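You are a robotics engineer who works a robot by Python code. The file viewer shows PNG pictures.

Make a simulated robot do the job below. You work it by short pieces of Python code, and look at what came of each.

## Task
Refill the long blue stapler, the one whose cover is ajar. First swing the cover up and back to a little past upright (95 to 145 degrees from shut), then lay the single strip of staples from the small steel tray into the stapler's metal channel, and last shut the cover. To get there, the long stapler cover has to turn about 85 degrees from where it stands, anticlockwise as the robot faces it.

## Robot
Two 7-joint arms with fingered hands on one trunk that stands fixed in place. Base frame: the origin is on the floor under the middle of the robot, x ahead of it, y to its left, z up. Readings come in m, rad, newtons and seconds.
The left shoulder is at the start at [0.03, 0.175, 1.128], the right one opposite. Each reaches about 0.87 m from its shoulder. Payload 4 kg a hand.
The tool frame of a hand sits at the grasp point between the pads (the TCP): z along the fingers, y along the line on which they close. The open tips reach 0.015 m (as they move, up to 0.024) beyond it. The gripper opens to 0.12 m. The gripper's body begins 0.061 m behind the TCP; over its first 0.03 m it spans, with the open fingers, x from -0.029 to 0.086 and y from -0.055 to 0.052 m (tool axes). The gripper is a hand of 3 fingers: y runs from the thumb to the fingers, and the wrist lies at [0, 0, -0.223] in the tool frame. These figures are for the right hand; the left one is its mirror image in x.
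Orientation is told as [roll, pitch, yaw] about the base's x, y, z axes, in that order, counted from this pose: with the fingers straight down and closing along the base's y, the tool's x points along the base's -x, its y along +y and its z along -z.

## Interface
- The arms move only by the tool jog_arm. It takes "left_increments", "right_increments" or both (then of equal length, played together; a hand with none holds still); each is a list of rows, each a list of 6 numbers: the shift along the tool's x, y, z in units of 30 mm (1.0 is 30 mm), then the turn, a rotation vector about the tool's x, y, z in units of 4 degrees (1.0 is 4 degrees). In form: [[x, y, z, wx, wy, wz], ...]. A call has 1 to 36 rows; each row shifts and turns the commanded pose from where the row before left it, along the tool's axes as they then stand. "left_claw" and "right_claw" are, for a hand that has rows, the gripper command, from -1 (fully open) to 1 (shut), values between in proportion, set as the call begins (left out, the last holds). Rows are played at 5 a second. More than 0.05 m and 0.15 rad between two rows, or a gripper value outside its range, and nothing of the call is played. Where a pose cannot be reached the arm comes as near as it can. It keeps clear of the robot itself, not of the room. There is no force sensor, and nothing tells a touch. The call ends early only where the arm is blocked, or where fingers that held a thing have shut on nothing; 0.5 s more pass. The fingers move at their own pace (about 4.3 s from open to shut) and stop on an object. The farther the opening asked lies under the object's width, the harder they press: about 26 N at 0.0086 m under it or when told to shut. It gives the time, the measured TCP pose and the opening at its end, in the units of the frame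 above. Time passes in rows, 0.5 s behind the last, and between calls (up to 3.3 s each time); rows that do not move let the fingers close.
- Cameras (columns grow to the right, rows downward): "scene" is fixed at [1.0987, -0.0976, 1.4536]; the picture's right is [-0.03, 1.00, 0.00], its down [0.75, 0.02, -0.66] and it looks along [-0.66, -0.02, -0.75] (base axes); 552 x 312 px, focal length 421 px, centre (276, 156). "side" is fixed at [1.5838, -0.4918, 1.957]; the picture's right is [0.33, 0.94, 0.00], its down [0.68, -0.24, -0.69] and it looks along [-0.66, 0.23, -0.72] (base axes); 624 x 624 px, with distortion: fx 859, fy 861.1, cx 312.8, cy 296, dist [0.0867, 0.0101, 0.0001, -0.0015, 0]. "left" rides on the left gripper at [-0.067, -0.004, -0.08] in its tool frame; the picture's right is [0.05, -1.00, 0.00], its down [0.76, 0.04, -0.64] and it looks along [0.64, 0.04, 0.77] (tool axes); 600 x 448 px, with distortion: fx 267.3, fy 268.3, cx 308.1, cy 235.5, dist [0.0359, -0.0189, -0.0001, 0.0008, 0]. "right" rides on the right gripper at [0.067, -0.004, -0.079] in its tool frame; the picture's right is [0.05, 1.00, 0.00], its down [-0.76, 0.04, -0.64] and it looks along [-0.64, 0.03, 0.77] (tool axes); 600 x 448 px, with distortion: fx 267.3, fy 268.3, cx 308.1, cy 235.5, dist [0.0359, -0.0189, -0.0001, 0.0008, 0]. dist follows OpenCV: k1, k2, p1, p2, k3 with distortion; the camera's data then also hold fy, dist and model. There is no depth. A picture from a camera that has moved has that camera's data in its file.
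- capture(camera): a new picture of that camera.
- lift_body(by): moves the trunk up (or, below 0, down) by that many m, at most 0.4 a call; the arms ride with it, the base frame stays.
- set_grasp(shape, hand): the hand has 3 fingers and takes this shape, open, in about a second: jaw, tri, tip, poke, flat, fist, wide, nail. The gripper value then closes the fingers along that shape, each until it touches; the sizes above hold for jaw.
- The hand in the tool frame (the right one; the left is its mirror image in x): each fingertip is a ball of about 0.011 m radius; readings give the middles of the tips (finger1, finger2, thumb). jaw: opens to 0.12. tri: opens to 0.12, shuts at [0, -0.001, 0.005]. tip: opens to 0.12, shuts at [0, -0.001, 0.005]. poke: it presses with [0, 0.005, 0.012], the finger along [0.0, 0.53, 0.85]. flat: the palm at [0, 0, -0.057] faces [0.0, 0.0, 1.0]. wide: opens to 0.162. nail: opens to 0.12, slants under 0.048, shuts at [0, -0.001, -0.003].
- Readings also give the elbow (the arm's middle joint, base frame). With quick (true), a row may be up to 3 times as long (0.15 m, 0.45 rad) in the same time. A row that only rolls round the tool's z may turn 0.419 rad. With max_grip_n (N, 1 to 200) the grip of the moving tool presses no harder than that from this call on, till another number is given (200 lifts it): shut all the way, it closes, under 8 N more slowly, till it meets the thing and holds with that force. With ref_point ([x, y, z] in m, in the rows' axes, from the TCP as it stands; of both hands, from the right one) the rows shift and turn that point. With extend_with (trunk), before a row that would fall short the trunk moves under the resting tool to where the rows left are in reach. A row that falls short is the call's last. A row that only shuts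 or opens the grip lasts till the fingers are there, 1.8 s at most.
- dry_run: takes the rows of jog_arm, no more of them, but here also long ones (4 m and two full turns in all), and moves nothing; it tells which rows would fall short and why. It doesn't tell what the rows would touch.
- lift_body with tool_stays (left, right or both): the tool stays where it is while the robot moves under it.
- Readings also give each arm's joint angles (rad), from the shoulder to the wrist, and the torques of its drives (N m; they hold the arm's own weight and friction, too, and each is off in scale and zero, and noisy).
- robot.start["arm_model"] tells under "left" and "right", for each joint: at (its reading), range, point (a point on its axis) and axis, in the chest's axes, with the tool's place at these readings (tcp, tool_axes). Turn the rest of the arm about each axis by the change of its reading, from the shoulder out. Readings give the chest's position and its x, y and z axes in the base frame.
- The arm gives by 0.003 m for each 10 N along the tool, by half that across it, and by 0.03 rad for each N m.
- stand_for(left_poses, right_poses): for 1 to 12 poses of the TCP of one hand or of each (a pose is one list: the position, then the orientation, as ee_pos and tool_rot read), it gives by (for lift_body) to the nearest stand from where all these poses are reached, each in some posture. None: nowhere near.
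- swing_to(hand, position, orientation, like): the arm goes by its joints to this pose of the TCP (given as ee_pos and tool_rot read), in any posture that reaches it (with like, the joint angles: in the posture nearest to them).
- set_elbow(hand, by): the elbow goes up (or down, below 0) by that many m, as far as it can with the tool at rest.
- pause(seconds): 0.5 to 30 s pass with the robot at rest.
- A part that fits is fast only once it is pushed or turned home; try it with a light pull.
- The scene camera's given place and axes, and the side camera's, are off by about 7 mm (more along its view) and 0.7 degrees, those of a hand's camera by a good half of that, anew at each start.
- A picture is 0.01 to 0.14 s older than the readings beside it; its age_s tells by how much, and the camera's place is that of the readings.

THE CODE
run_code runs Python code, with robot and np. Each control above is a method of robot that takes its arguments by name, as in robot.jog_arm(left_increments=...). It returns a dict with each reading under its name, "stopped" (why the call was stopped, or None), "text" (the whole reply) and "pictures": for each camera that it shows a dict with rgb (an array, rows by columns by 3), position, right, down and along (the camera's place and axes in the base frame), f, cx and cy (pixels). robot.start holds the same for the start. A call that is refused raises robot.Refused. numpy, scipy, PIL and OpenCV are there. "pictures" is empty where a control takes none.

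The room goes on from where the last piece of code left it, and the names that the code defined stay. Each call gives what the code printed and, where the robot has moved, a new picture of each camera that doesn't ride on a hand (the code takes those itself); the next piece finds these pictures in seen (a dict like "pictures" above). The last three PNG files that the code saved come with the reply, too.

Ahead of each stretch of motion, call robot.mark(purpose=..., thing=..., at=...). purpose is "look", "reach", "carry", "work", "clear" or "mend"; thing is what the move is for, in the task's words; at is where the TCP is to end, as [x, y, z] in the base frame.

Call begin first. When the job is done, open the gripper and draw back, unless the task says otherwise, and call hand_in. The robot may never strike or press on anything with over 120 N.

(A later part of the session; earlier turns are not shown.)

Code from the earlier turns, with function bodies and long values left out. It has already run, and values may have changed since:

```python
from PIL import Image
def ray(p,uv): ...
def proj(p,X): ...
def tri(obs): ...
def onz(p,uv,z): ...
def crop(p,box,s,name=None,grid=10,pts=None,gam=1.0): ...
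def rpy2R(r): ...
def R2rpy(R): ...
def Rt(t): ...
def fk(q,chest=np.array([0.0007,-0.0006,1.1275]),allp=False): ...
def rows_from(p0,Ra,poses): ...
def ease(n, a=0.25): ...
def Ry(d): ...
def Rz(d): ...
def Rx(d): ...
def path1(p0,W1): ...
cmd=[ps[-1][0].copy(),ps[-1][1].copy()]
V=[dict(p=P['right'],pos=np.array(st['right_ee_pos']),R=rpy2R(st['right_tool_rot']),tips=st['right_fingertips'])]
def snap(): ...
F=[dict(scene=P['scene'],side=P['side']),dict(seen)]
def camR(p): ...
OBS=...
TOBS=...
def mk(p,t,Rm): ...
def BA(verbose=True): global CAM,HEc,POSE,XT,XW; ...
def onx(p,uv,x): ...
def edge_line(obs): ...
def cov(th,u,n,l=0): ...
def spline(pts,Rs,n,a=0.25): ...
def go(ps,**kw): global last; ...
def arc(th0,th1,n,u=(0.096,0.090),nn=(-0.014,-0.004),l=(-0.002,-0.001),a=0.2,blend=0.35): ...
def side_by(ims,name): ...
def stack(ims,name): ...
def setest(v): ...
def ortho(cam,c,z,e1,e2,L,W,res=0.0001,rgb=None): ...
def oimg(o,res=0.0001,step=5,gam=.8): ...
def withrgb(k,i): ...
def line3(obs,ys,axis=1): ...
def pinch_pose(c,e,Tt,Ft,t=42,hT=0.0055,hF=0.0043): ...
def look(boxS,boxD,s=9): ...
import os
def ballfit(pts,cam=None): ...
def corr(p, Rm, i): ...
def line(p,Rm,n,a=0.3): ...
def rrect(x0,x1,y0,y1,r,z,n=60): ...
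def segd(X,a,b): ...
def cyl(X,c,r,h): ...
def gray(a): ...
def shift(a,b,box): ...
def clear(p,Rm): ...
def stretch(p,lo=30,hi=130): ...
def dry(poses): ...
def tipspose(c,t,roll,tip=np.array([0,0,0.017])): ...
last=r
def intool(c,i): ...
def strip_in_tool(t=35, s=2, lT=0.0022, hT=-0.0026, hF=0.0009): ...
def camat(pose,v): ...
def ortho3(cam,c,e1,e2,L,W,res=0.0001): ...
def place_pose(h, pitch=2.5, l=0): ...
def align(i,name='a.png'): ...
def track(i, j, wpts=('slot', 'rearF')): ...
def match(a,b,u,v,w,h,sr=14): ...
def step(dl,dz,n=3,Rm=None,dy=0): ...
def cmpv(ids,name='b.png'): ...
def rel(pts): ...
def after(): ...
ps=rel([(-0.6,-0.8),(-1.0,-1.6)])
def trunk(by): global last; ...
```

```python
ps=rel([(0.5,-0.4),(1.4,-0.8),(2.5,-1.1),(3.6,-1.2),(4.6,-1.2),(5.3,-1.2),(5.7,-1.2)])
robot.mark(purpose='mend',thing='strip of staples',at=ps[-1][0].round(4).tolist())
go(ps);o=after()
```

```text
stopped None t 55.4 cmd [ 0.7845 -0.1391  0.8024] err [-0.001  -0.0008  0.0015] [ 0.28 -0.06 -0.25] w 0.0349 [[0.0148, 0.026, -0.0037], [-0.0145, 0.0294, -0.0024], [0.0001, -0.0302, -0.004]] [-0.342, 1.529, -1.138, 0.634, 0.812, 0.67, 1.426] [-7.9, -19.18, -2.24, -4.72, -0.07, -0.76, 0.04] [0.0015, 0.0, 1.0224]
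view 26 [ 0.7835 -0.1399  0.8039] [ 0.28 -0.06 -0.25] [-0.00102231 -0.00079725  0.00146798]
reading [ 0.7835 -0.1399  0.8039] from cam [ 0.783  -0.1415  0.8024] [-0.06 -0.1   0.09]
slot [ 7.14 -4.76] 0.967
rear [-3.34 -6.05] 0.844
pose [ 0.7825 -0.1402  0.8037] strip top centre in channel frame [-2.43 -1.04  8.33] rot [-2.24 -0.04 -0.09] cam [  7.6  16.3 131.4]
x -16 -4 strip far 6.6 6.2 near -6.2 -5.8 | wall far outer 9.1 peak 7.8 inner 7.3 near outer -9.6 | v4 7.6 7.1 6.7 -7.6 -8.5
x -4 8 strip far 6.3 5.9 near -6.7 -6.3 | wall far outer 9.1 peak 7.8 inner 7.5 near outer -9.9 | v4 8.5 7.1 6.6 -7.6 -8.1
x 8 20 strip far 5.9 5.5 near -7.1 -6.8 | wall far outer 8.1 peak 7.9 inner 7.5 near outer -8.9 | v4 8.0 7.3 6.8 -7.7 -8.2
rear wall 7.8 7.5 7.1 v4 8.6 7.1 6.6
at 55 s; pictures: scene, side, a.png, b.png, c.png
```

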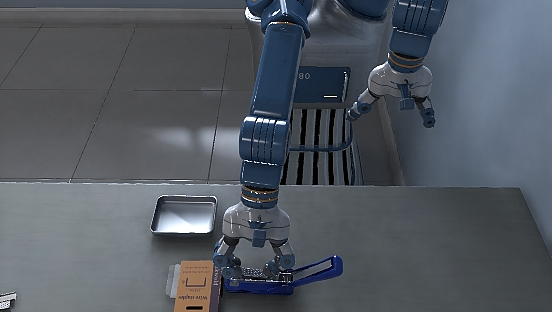

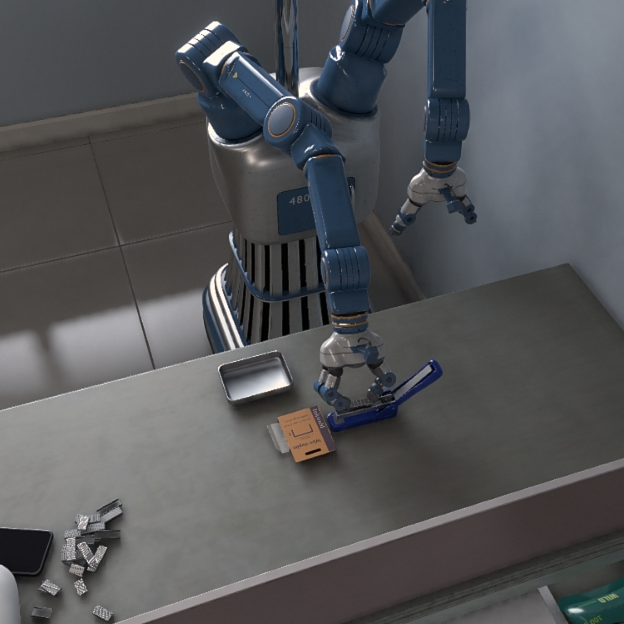

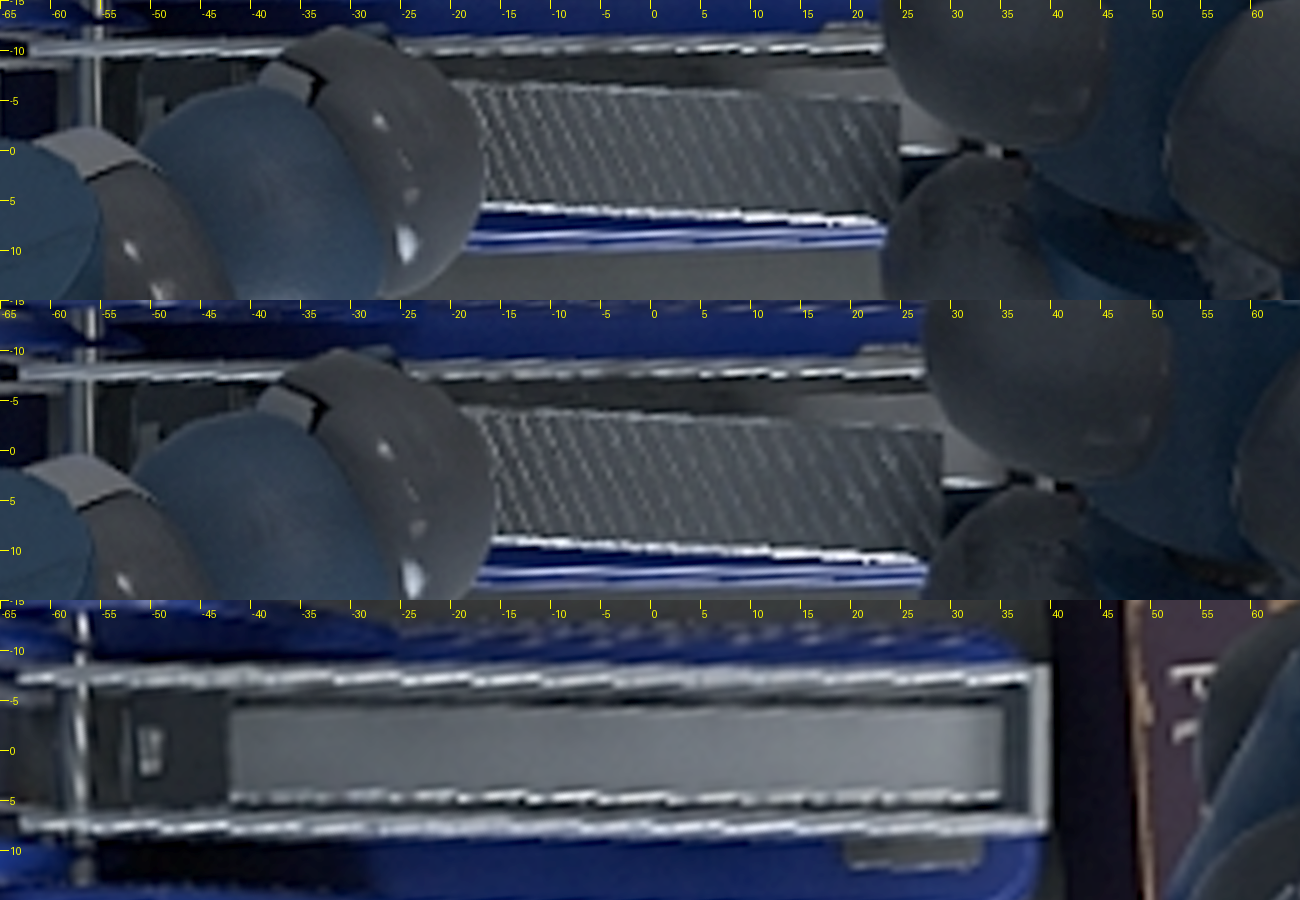

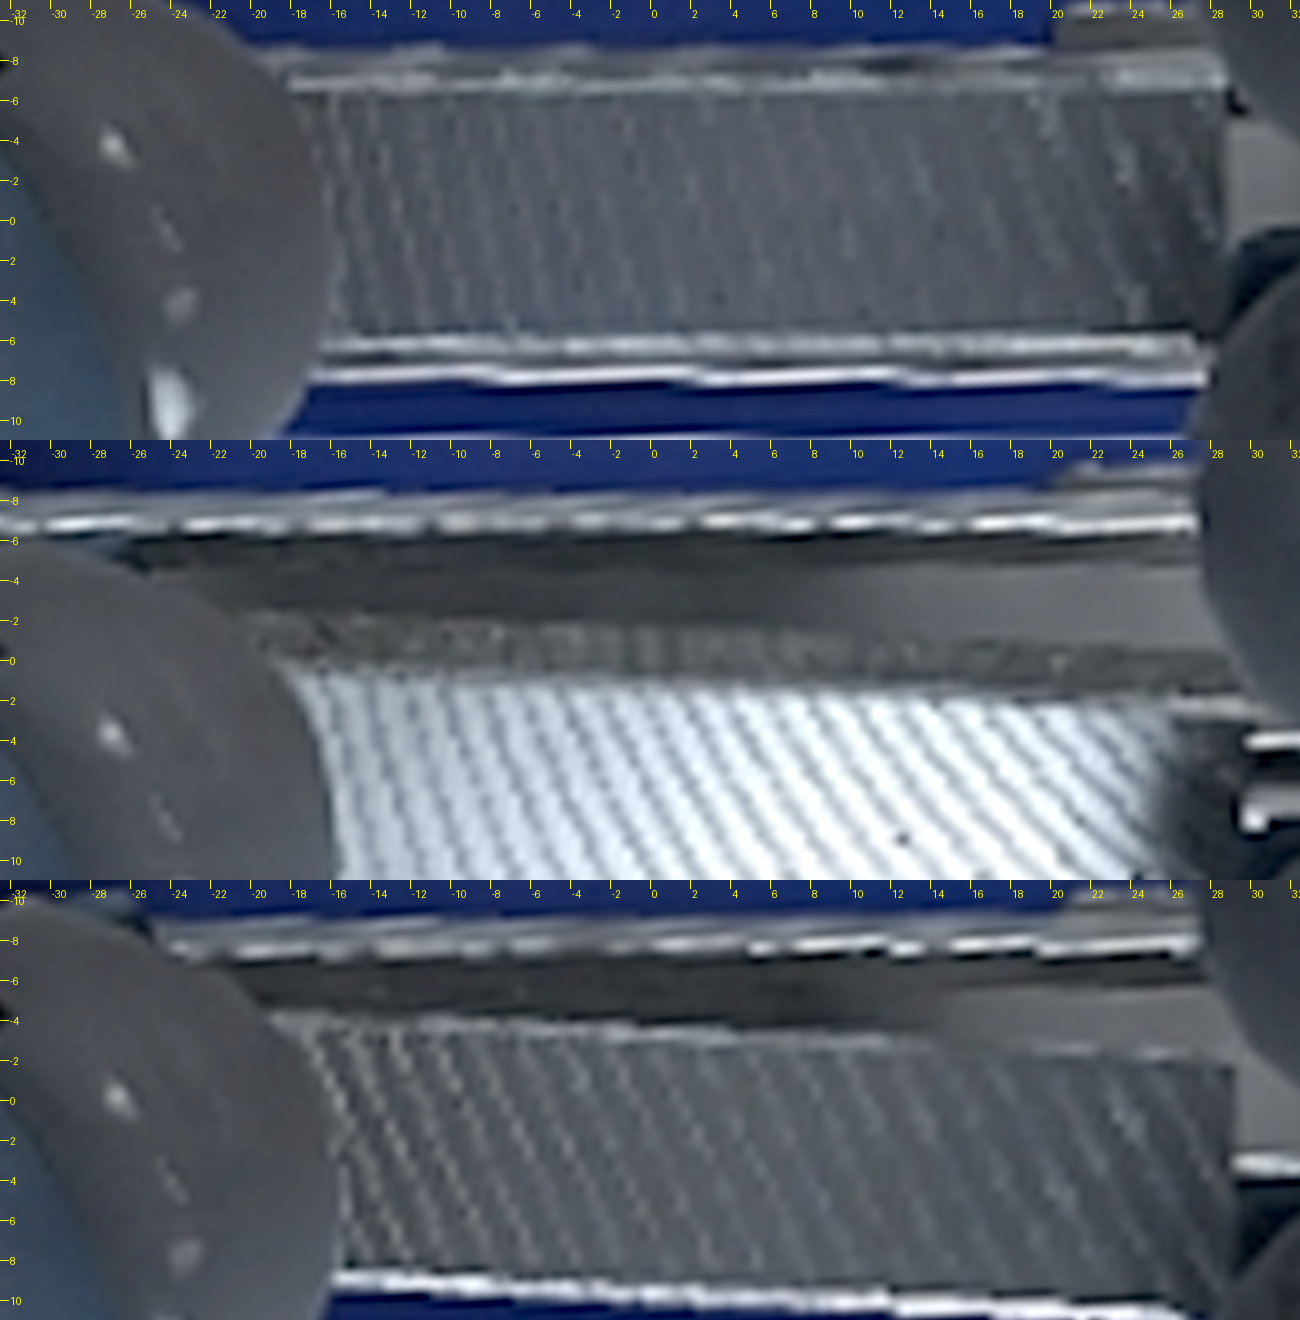

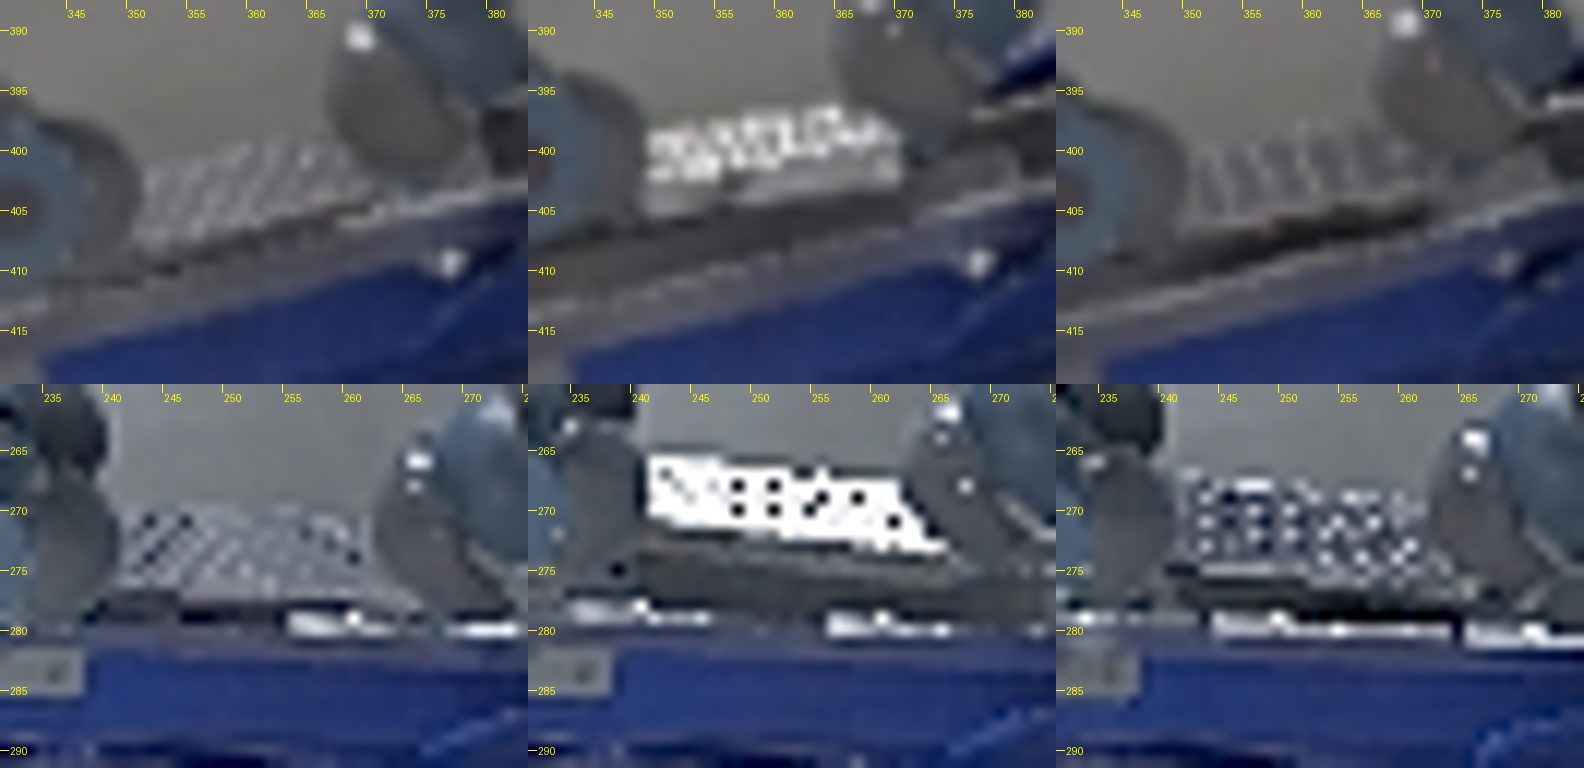

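```python
import inspect
print(cmd[0], cmd[1])
print(last['text'])
print(len(V), len(F))
p=robot.capture(camera='right')['pictures']['right']
from PIL import Image
Image.fromarray(p['rgb']).resize((1200,896),Image.LANCZOS).save('a.png')
```

```text
[ 0.78452231 -0.13910275  0.80243202] [[ 0.82376688 -0.0220742   0.56649877]
 [ 0.04475212 -0.9935917  -0.10379203]
 [ 0.56515961  0.11085246 -0.81750006]]
time_s: 55.4
left_ee_pos: [0.5052, 0.117, 0.8981]
left_tool_rot: [-0.001, 0.0, 0.002]
left_grip_width: 0.1201
left_shape: jaw
left_fingertips: [[-0.0144, 0.0712, 0.0057], [0.0154, 0.0712, 0.0047], [-0.0003, -0.0717, 0.0029]]
left_joint angles: [-0.3, 0.644, -0.161, 1.642, -0.309, 0.944, 1.932]
left_joint torques: [-4.28, -14.94, 0.6, -5.82, -0.17, 0.18, -0.34]
left_elbow: [0.2502, 0.2001, 1.2722]
right_ee_pos: [0.7835, -0.1399, 0.8039]
right_tool_rot: [0.129, 0.602, -3.095]
right_grip_width: 0.0349
right_shape: nail
right_fingertips: [[0.0148, 0.026, -0.0037], [-0.0145, 0.0294, -0.0024], [0.0001, -0.0302, -0.004]]
right_joint angles: [-0.342, 1.529, -1.138, 0.634, 0.812, 0.67, 1.426]
right_joint torques: [-7.9, -19.18, -2.24, -4.72, -0.07, -0.76, 0.04]
right_elbow: [0.3564, -0.0976, 1.0494]
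right joints allow a turn about the tool's z of: [1.571, -4.887]
trunk travel left (down, up): [-0.084, 0.456]
chest position: [0.0015, 0.0, 1.0224]
chest axes: [[1.0, 0.0, -0.0004], [0.0, 1.0, 0.0], [0.0004, 0.0, 1.0]]
27 27
at 55 s; pictures: a.png
```

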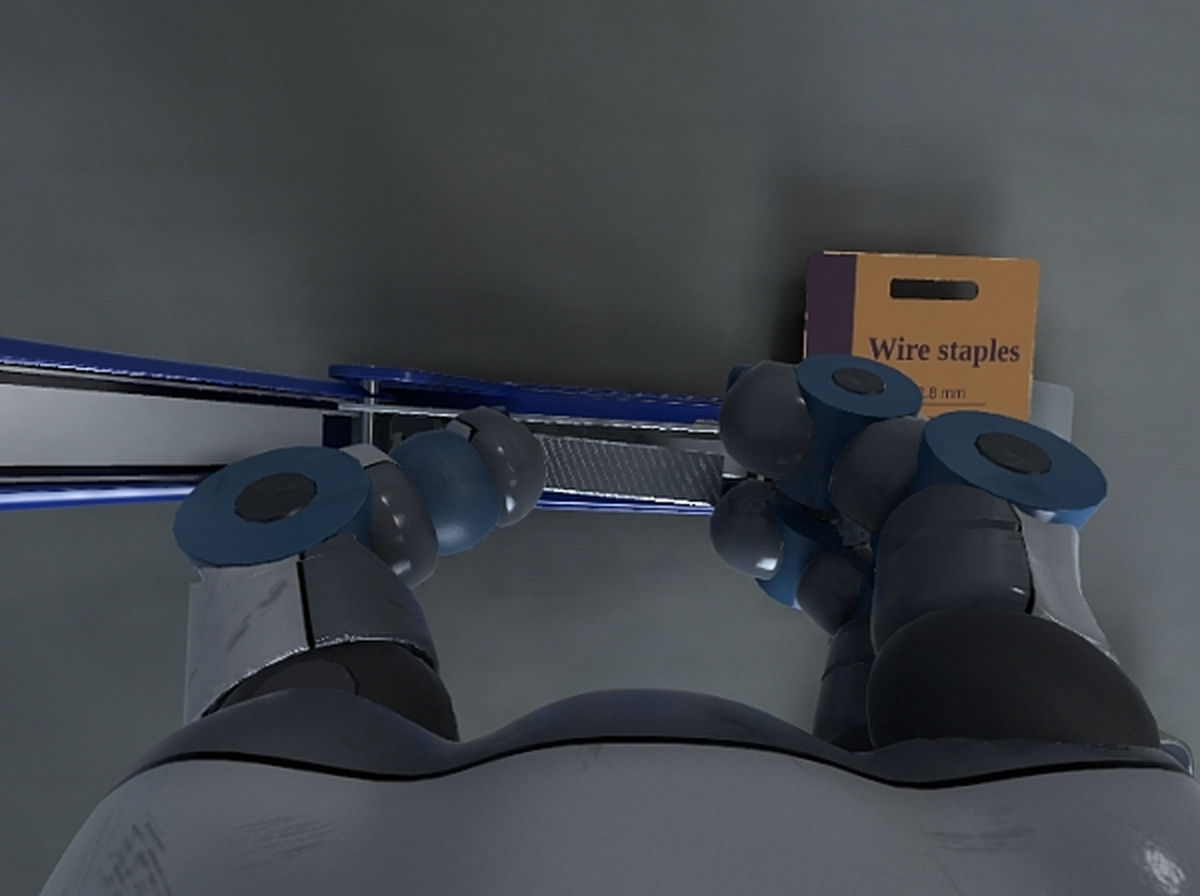

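```python
ps=rel([(0,1.2),(0,3.0),(0.3,4.2),(1.3,4.5),(2.2,4.5)])
robot.mark(purpose='mend',thing='strip of staples',at=[float(x) for x in ps[-1][0]])
go(ps)
o=after()
```

```text
stopped None t 56.8 cmd [ 0.7867 -0.1392  0.8069] err [-0.0003  0.0002 -0.0002] [ 0.28 -0.06 -0.25] w 0.0349 [[0.0148, 0.026, -0.0037], [-0.016, 0.029, -0.0034], [0.0001, -0.0302, -0.004]] [-0.33, 1.532, -1.147, 0.599, 0.805, 0.691, 1.445] [-8.02, -19.12, -2.1, -4.29, -0.01, -0.75, -0.01] [0.0016, 0.0001, 1.0224]
view 27 [ 0.7864 -0.139   0.8067] [ 0.28 -0.06 -0.25] [-0.00032043  0.00019384 -0.00023202]
reading [ 0.7864 -0.139   0.8067] from cam [ 0.7858 -0.1414  0.8071] [-0.13 -0.17  0.02]
slot [1.95 2.54] 0.98
rear [0.91 3.39] 0.923
pose [ 0.7863 -0.1396  0.8072] strip top centre in channel frame [ 1.35 -0.33 11.79] rot [-2.32 -0.08 -0.28] cam [ 11.4  17.2 134.8]
x -16 -4 strip far 6.5 6.2 near -7.4 -6.1 | wall far outer 7.6 peak 7.1 inner 6.8 near outer -7.7 | v4 7.6 7.1 6.7 -7.6 -8.5
x -4 8 strip far 6.6 6.3 near -7.4 -6.9 | wall far outer 7.6 peak 7.3 inner 7.0 near outer -7.7 | v4 8.5 7.1 6.6 -7.6 -8.1
x 8 20 strip far 6.7 6.4 near -6.6 -6.3 | wall far outer 7.6 peak 7.3 inner 6.9 near outer -8.4 | v4 8.0 7.3 6.8 -7.7 -8.2
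rear wall 8.5 7.1 6.7 v4 8.6 7.1 6.6
at 57 s; pictures: scene, side, a.png, b.png, c.png
```

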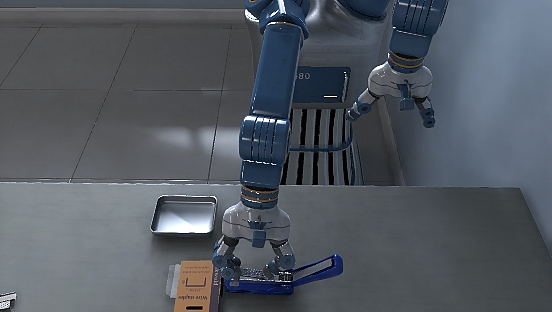

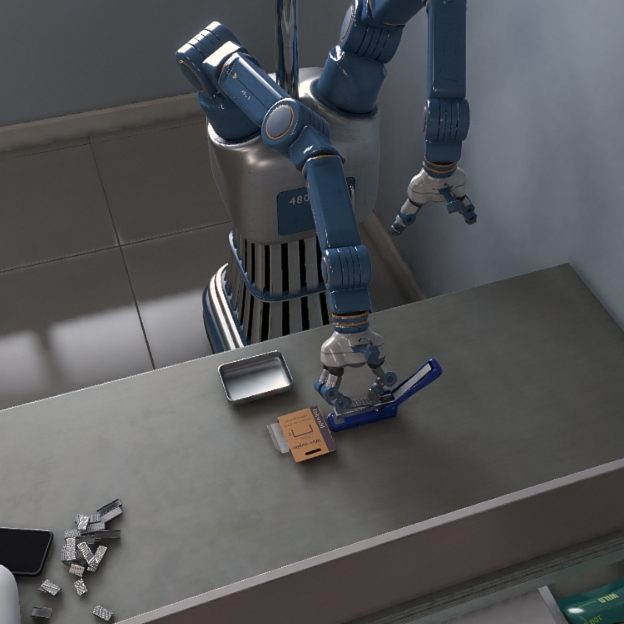

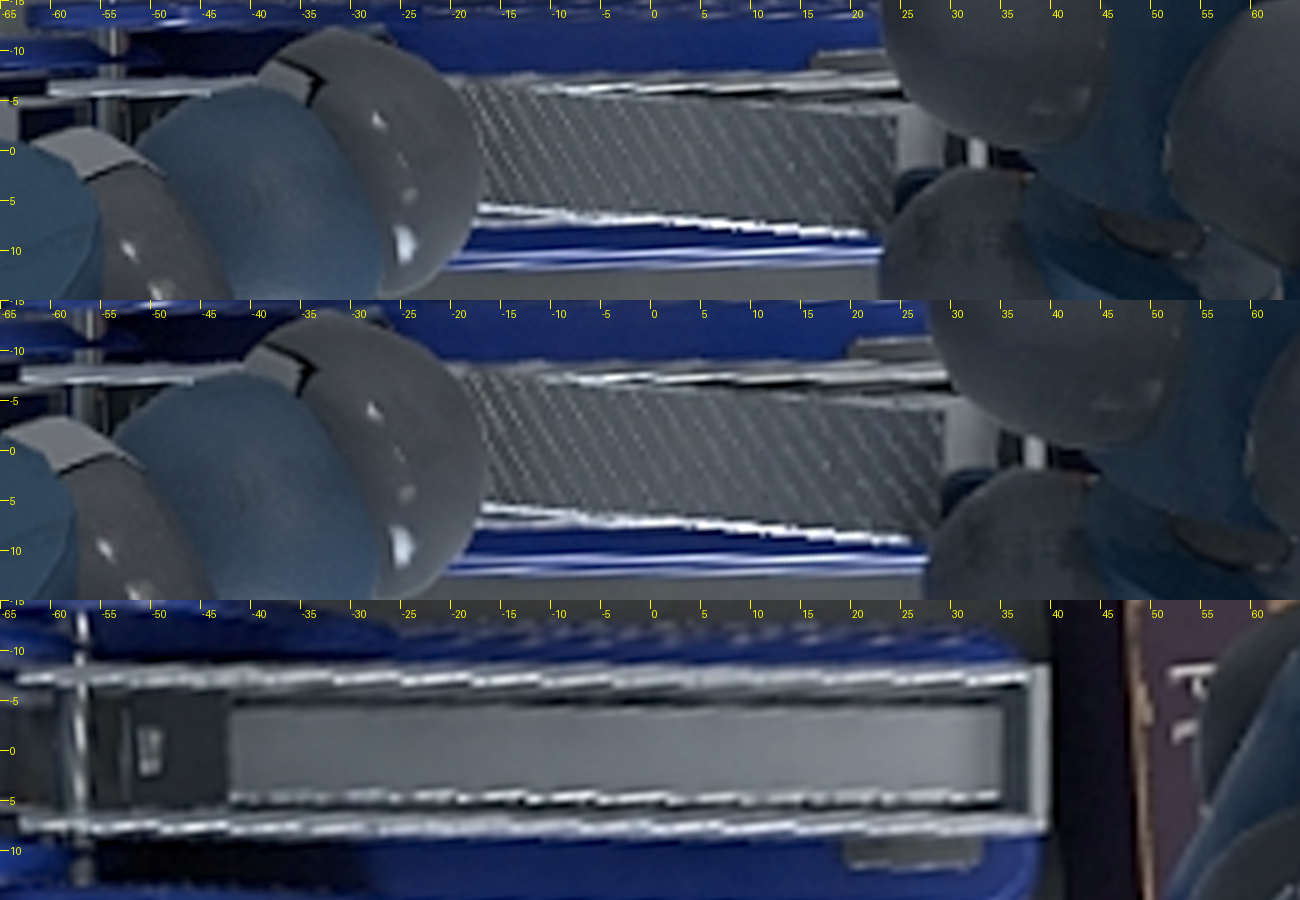

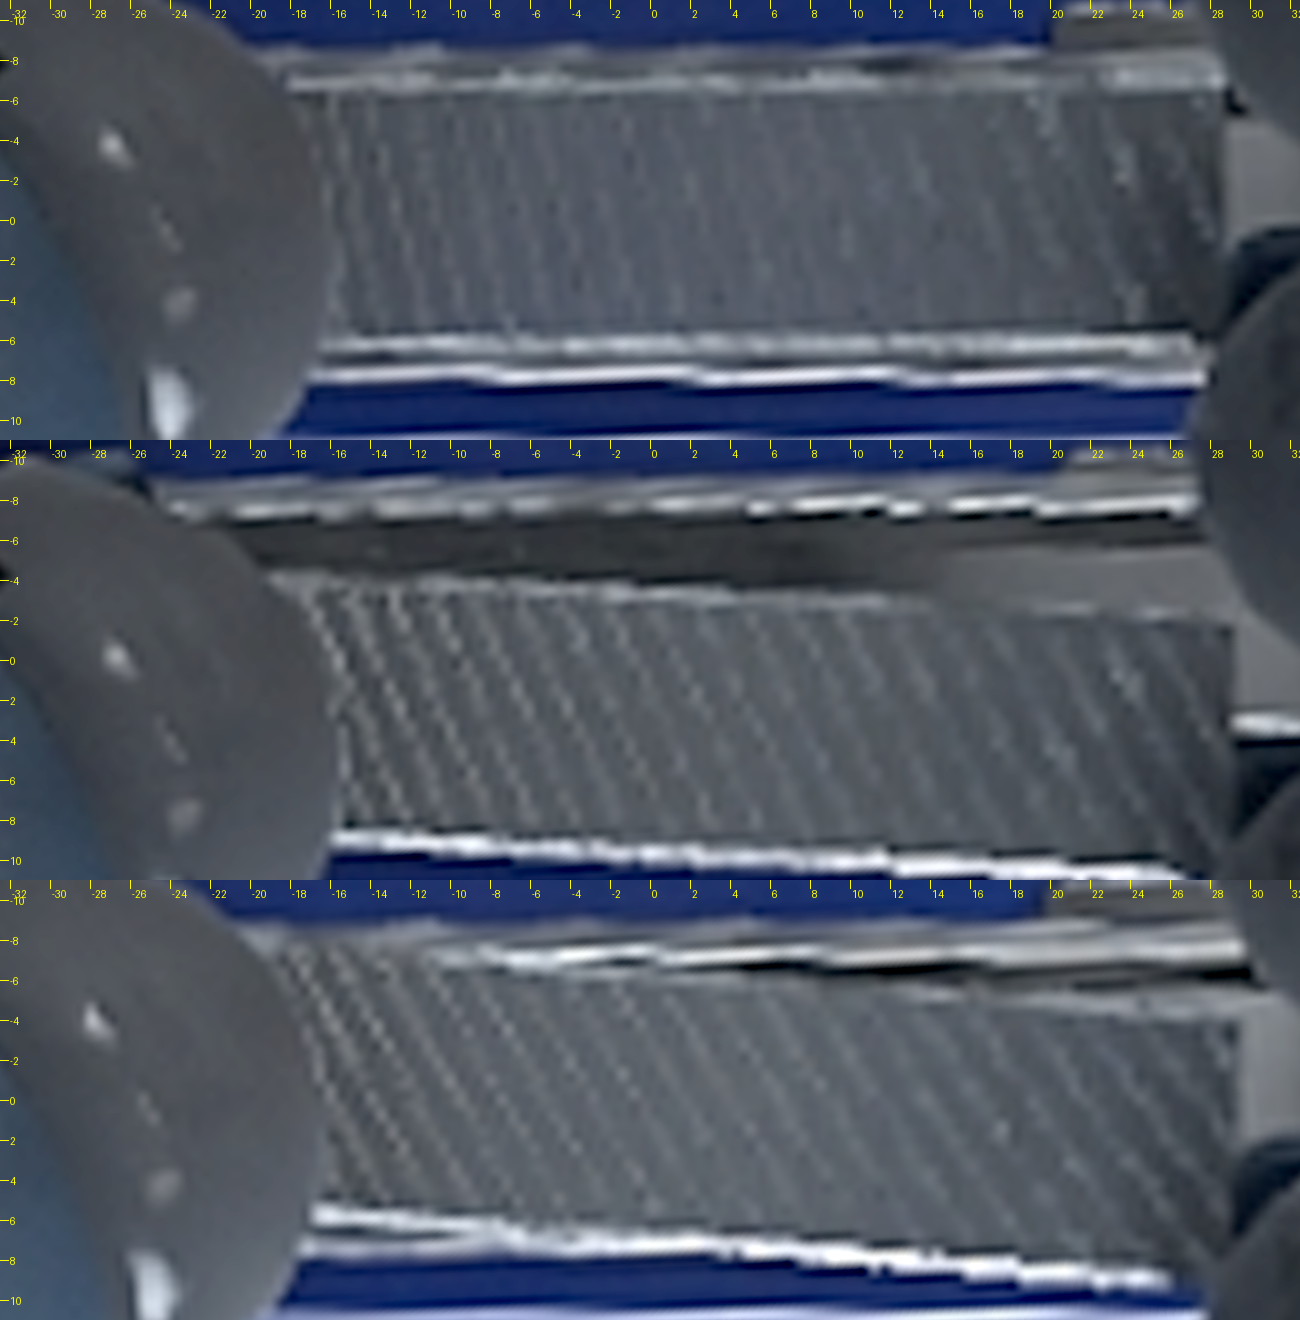

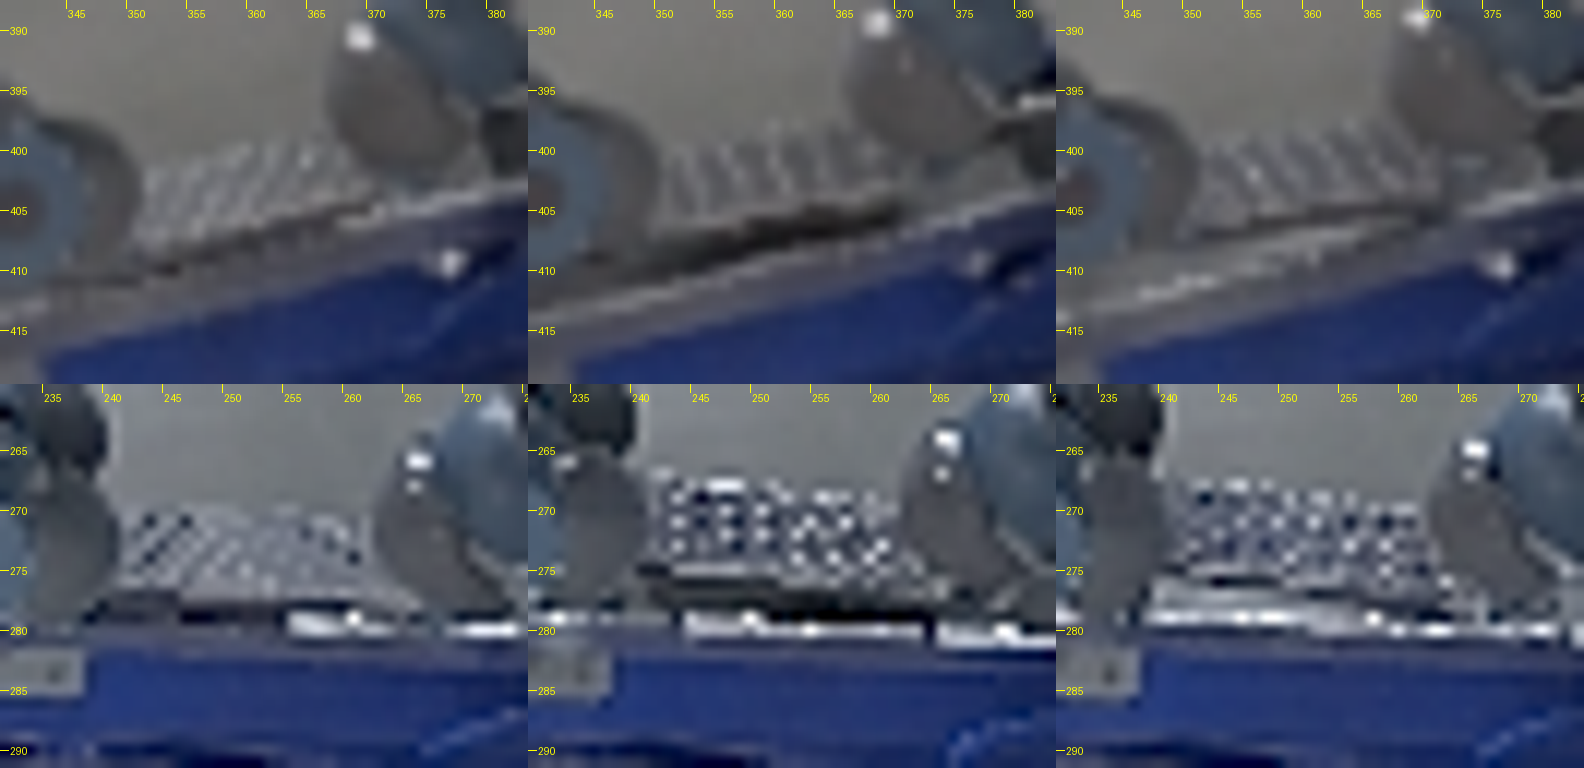

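```python
print(V[27].keys())
for i in range(12,len(V)):
    r=V[i].get('r')
    if r: print(i,r['right_fingertips'],r['right_grip_width'])
stack([crop(V[i]['p'],(220,180,400,280),7,gam=.7,grid=10) for i in (17,26,27)],'a.png')
r=robot.capture(camera='right');print(r['text'])
```

```text
dict_keys(['p', 'pos', 'R', 'tips', 'est'])
taken
at 57 s; pictures: none, as the robot has not moved
```

```python
for i in range(10,len(V)):
    print(i,np.array(V[i]['tips']).tolist())
stack([crop(V[i]['p'],(220,180,400,280),7,gam=.7,grid=10) for i in (17,26,27)],'d.png')
import os;print(os.getcwd())
```

```text
10 [[0.0148, 0.0284, 0.0042], [-0.014, 0.0324, 0.0035], [-0.0001, -0.0316, 0.0027]]
11 [[0.0151, 0.0307, 0.0041], [-0.0147, 0.0315, 0.0047], [0.0003, -0.0328, 0.0047]]
12 [[0.015, 0.0297, -0.003], [-0.015, 0.0316, -0.004], [0.0002, -0.0316, -0.0045]]
13 [[0.0151, 0.0322, -0.0031], [-0.0151, 0.0315, -0.0029], [0.0001, -0.0338, -0.0049]]
14 [[0.0148, 0.026, -0.0037], [-0.0145, 0.0294, -0.0024], [0.0002, -0.0306, -0.004]]
15 [[0.0148, 0.026, -0.0037], [-0.0145, 0.0294, -0.0024], [-0.0002, -0.03, -0.0048]]
16 [[0.0148, 0.026, -0.0037], [-0.0145, 0.0294, -0.0024], [0.0001, -0.0302, -0.004]]
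17 [[0.0148, 0.026, -0.0037], [-0.0145, 0.0294, -0.0024], [0.0001, -0.0302, -0.004]]
18 [[0.0148, 0.026, -0.0037], [-0.0145, 0.0294, -0.0024], [0.0001, -0.0302, -0.004]]
19 [[0.0148, 0.026, -0.0037], [-0.0145, 0.0294, -0.0024], [0.0001, -0.0302, -0.004]]
20 [[0.0148, 0.026, -0.0037], [-0.0145, 0.0294, -0.0024], [0.0001, -0.0302, -0.004]]
21 [[0.0148, 0.026, -0.0037], [-0.0145, 0.0294, -0.0024], [0.0001, -0.0302, -0.004]]
22 [[0.0148, 0.026, -0.0037], [-0.0145, 0.0294, -0.0024], [0.0001, -0.0302, -0.004]]
23 [[0.0148, 0.026, -0.0037], [-0.0145, 0.0294, -0.0024], [0.0001, -0.0302, -0.004]]
24 [[0.0148, 0.026, -0.0037], [-0.0145, 0.0294, -0.0024], [0.0001, -0.0302, -0.004]]
25 [[0.0148, 0.026, -0.0037], [-0.0145, 0.0294, -0.0024], [0.0001, -0.0302, -0.004]]
26 [[0.0148, 0.026, -0.0037], [-0.0145, 0.0294, -0.0024], [0.0001, -0.0302, -0.004]]
27 [[0.0148, 0.026, -0.0037], [-0.016, 0.029, -0.0034], [0.0001, -0.0302, -0.004]]
/workdir/runs/start0
at 57 s; pictures: none, as the robot has not moved
```

View /workdir/runs/start0/d.png

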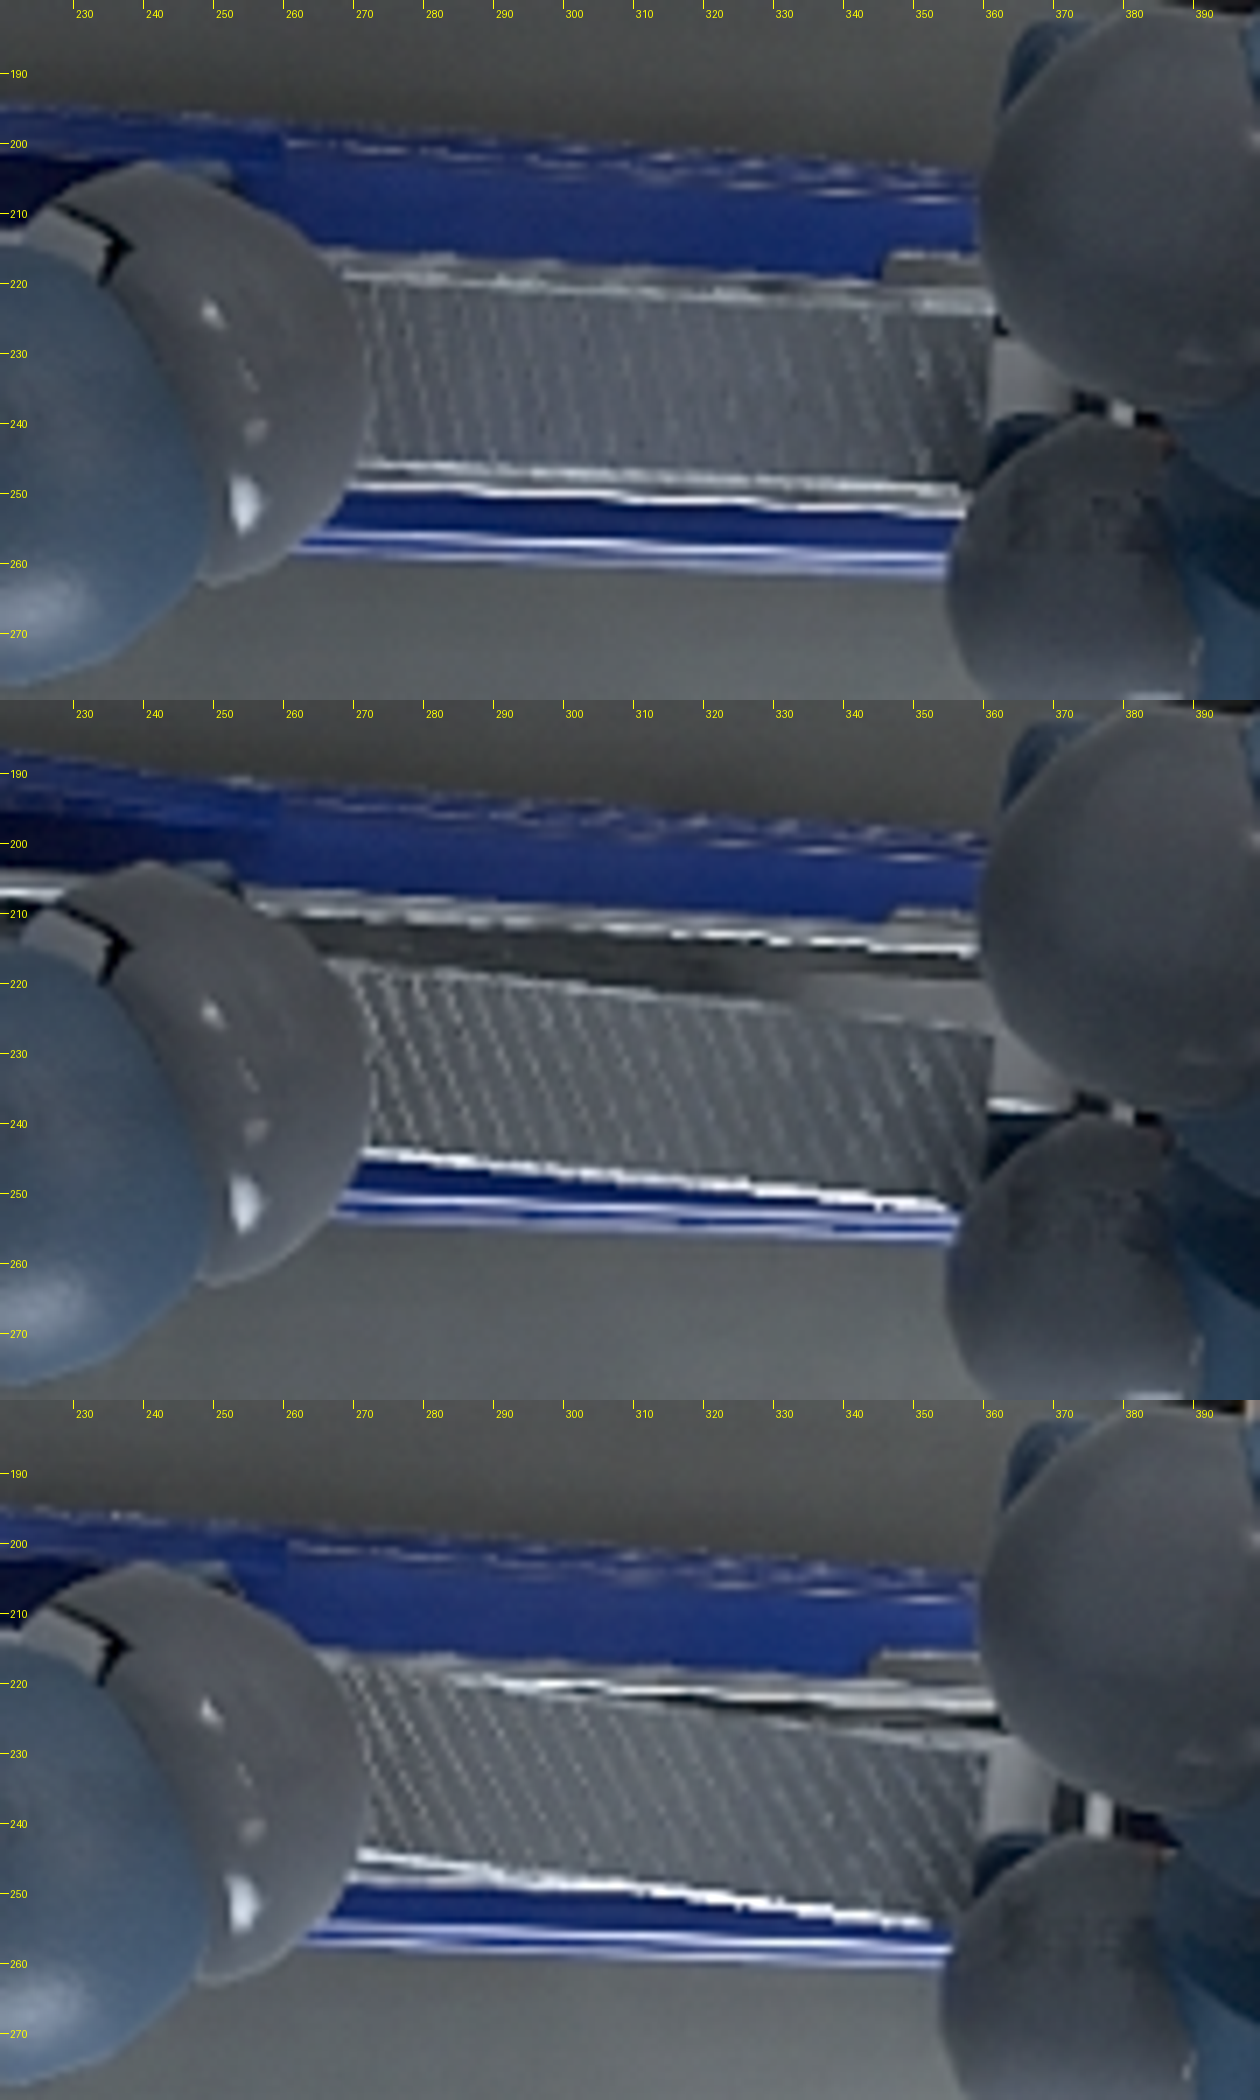

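```python
def avgimg(n=12):
    return np.mean([robot.capture(camera='right')['pictures']['right']['rgb'].astype(float) for _ in range(n)],0)
A27=avgimg()
def freq(img,u0,v0,sl,hw=9,hh=9):
    g=img.astype(float).mean(2)
    U,Vv=np.meshgrid(np.arange(int(u0-hw),int(u0+hw)+1),np.arange(int(v0-hh-2),int(v0+hh+3)))
    dv=Vv-v0-sl*(U-u0);w=np.cos(np.clip(dv/(hh+1),-1,1)*np.pi/2)**.7*np.cos((U-u0)/(hw+1)*np.pi/2)
    z=g[Vv,U];B=np.stack([np.ones(U.size),(U-u0).ravel(),dv.ravel(),((U-u0)**2).ravel()],1)
    z=z-(B@np.linalg.lstsq(B*w.reshape(-1,1),z.ravel()*w.ravel(),rcond=None)[0]).reshape(z.shape)
    S=np.abs(np.fft.fft2(z*w,(1024,1024)));fu=np.fft.fftfreq(1024)
    S[:,(fu<0.1)]=0;k=np.unravel_index(S.argmax(),S.shape)
    return round(fu[k[1]],3),round(fu[k[0]],3),round(2*S.max()/w.sum(),1)
for i,(va,vb) in ((16,(232.5,236.5)),(17,(232.5,236.5)),(26,(230,239)),(27,(230.5,242))):
    sl=(vb-va)/85
    print(i,[freq(V[i]['p']['rgb'],u,va+sl*(u-272),sl) for u in (283,295,307,319,331,343)])
print([freq(A27,u,va+sl*(u-272),sl) for u in (283,295,307,319,331,343)])
def cr(img,box,s):
    a=img[box[1]:box[3],box[0]:box[2]].astype(float).mean(2);a=np.clip((a-30)/70,0,1)*255
    return Image.fromarray(a.astype('uint8')).convert('RGB').resize(((box[2]-box[0])*s,(box[3]-box[1])*s),Image.BICUBIC)
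stack([cr(x,(260,210,375,262),11) for x in (V[17]['p']['rgb'],V[26]['p']['rgb'],A27)],'a.png')
```

```text
16 [(np.float64(0.238), np.float64(-0.049), np.float64(4.7)), (np.float64(0.234), np.float64(-0.049), np.float64(3.7)), (np.float64(0.217), np.float64(-0.051), np.float64(2.8)), (np.float64(0.22), np.float64(-0.064), np.float64(2.0)), (np.float64(0.215), np.float64(-0.065), np.float64(2.5)), (np.float64(0.198), np.float64(-0.063), np.float64(3.5))]
17 [(np.float64(0.237), np.float64(-0.049), np.float64(4.5)), (np.float64(0.234), np.float64(-0.047), np.float64(3.4)), (np.float64(0.218), np.float64(-0.054), np.float64(2.5)), (np.float64(0.223), np.float64(-0.063), np.float64(2.2)), (np.float64(0.214), np.float64(-0.067), np.float64(2.6)), (np.float64(0.2), np.float64(-0.067), np.float64(3.9))]
26 [(np.float64(0.24), np.float64(-0.093), np.float64(12.0)), (np.float64(0.232), np.float64(-0.095), np.float64(8.4)), (np.float64(0.229), np.float64(-0.093), np.float64(5.7)), (np.float64(0.225), np.float64(-0.09), np.float64(5.1)), (np.float64(0.216), np.float64(-0.088), np.float64(5.1)), (np.float64(0.206), np.float64(-0.087), np.float64(7.0))]
27 [(np.float64(0.24), np.float64(-0.118), np.float64(9.6)), (np.float64(0.235), np.float64(-0.119), np.float64(6.2)), (np.float64(0.229), np.float64(-0.117), np.float64(5.2)), (np.float64(0.221), np.float64(-0.119), np.float64(5.2)), (np.float64(0.215), np.float64(-0.118), np.float64(6.0)), (np.float64(0.202), np.float64(-0.117), np.float64(6.7))]
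[(np.float64(0.24), np.float64(-0.118), np.float64(8.9)), (np.float64(0.235), np.float64(-0.119), np.float64(5.6)), (np.float64(0.229), np.float64(-0.117), np.float64(4.8)), (np.float64(0.221), np.float64(-0.119), np.float64(4.8)), (np.float64(0.214), np.float64(-0.117), np.float64(5.6)), (np.float64(0.202), np.float64(-0.117), np.float64(6.2))]
at 57 s; pictures: a.png
```

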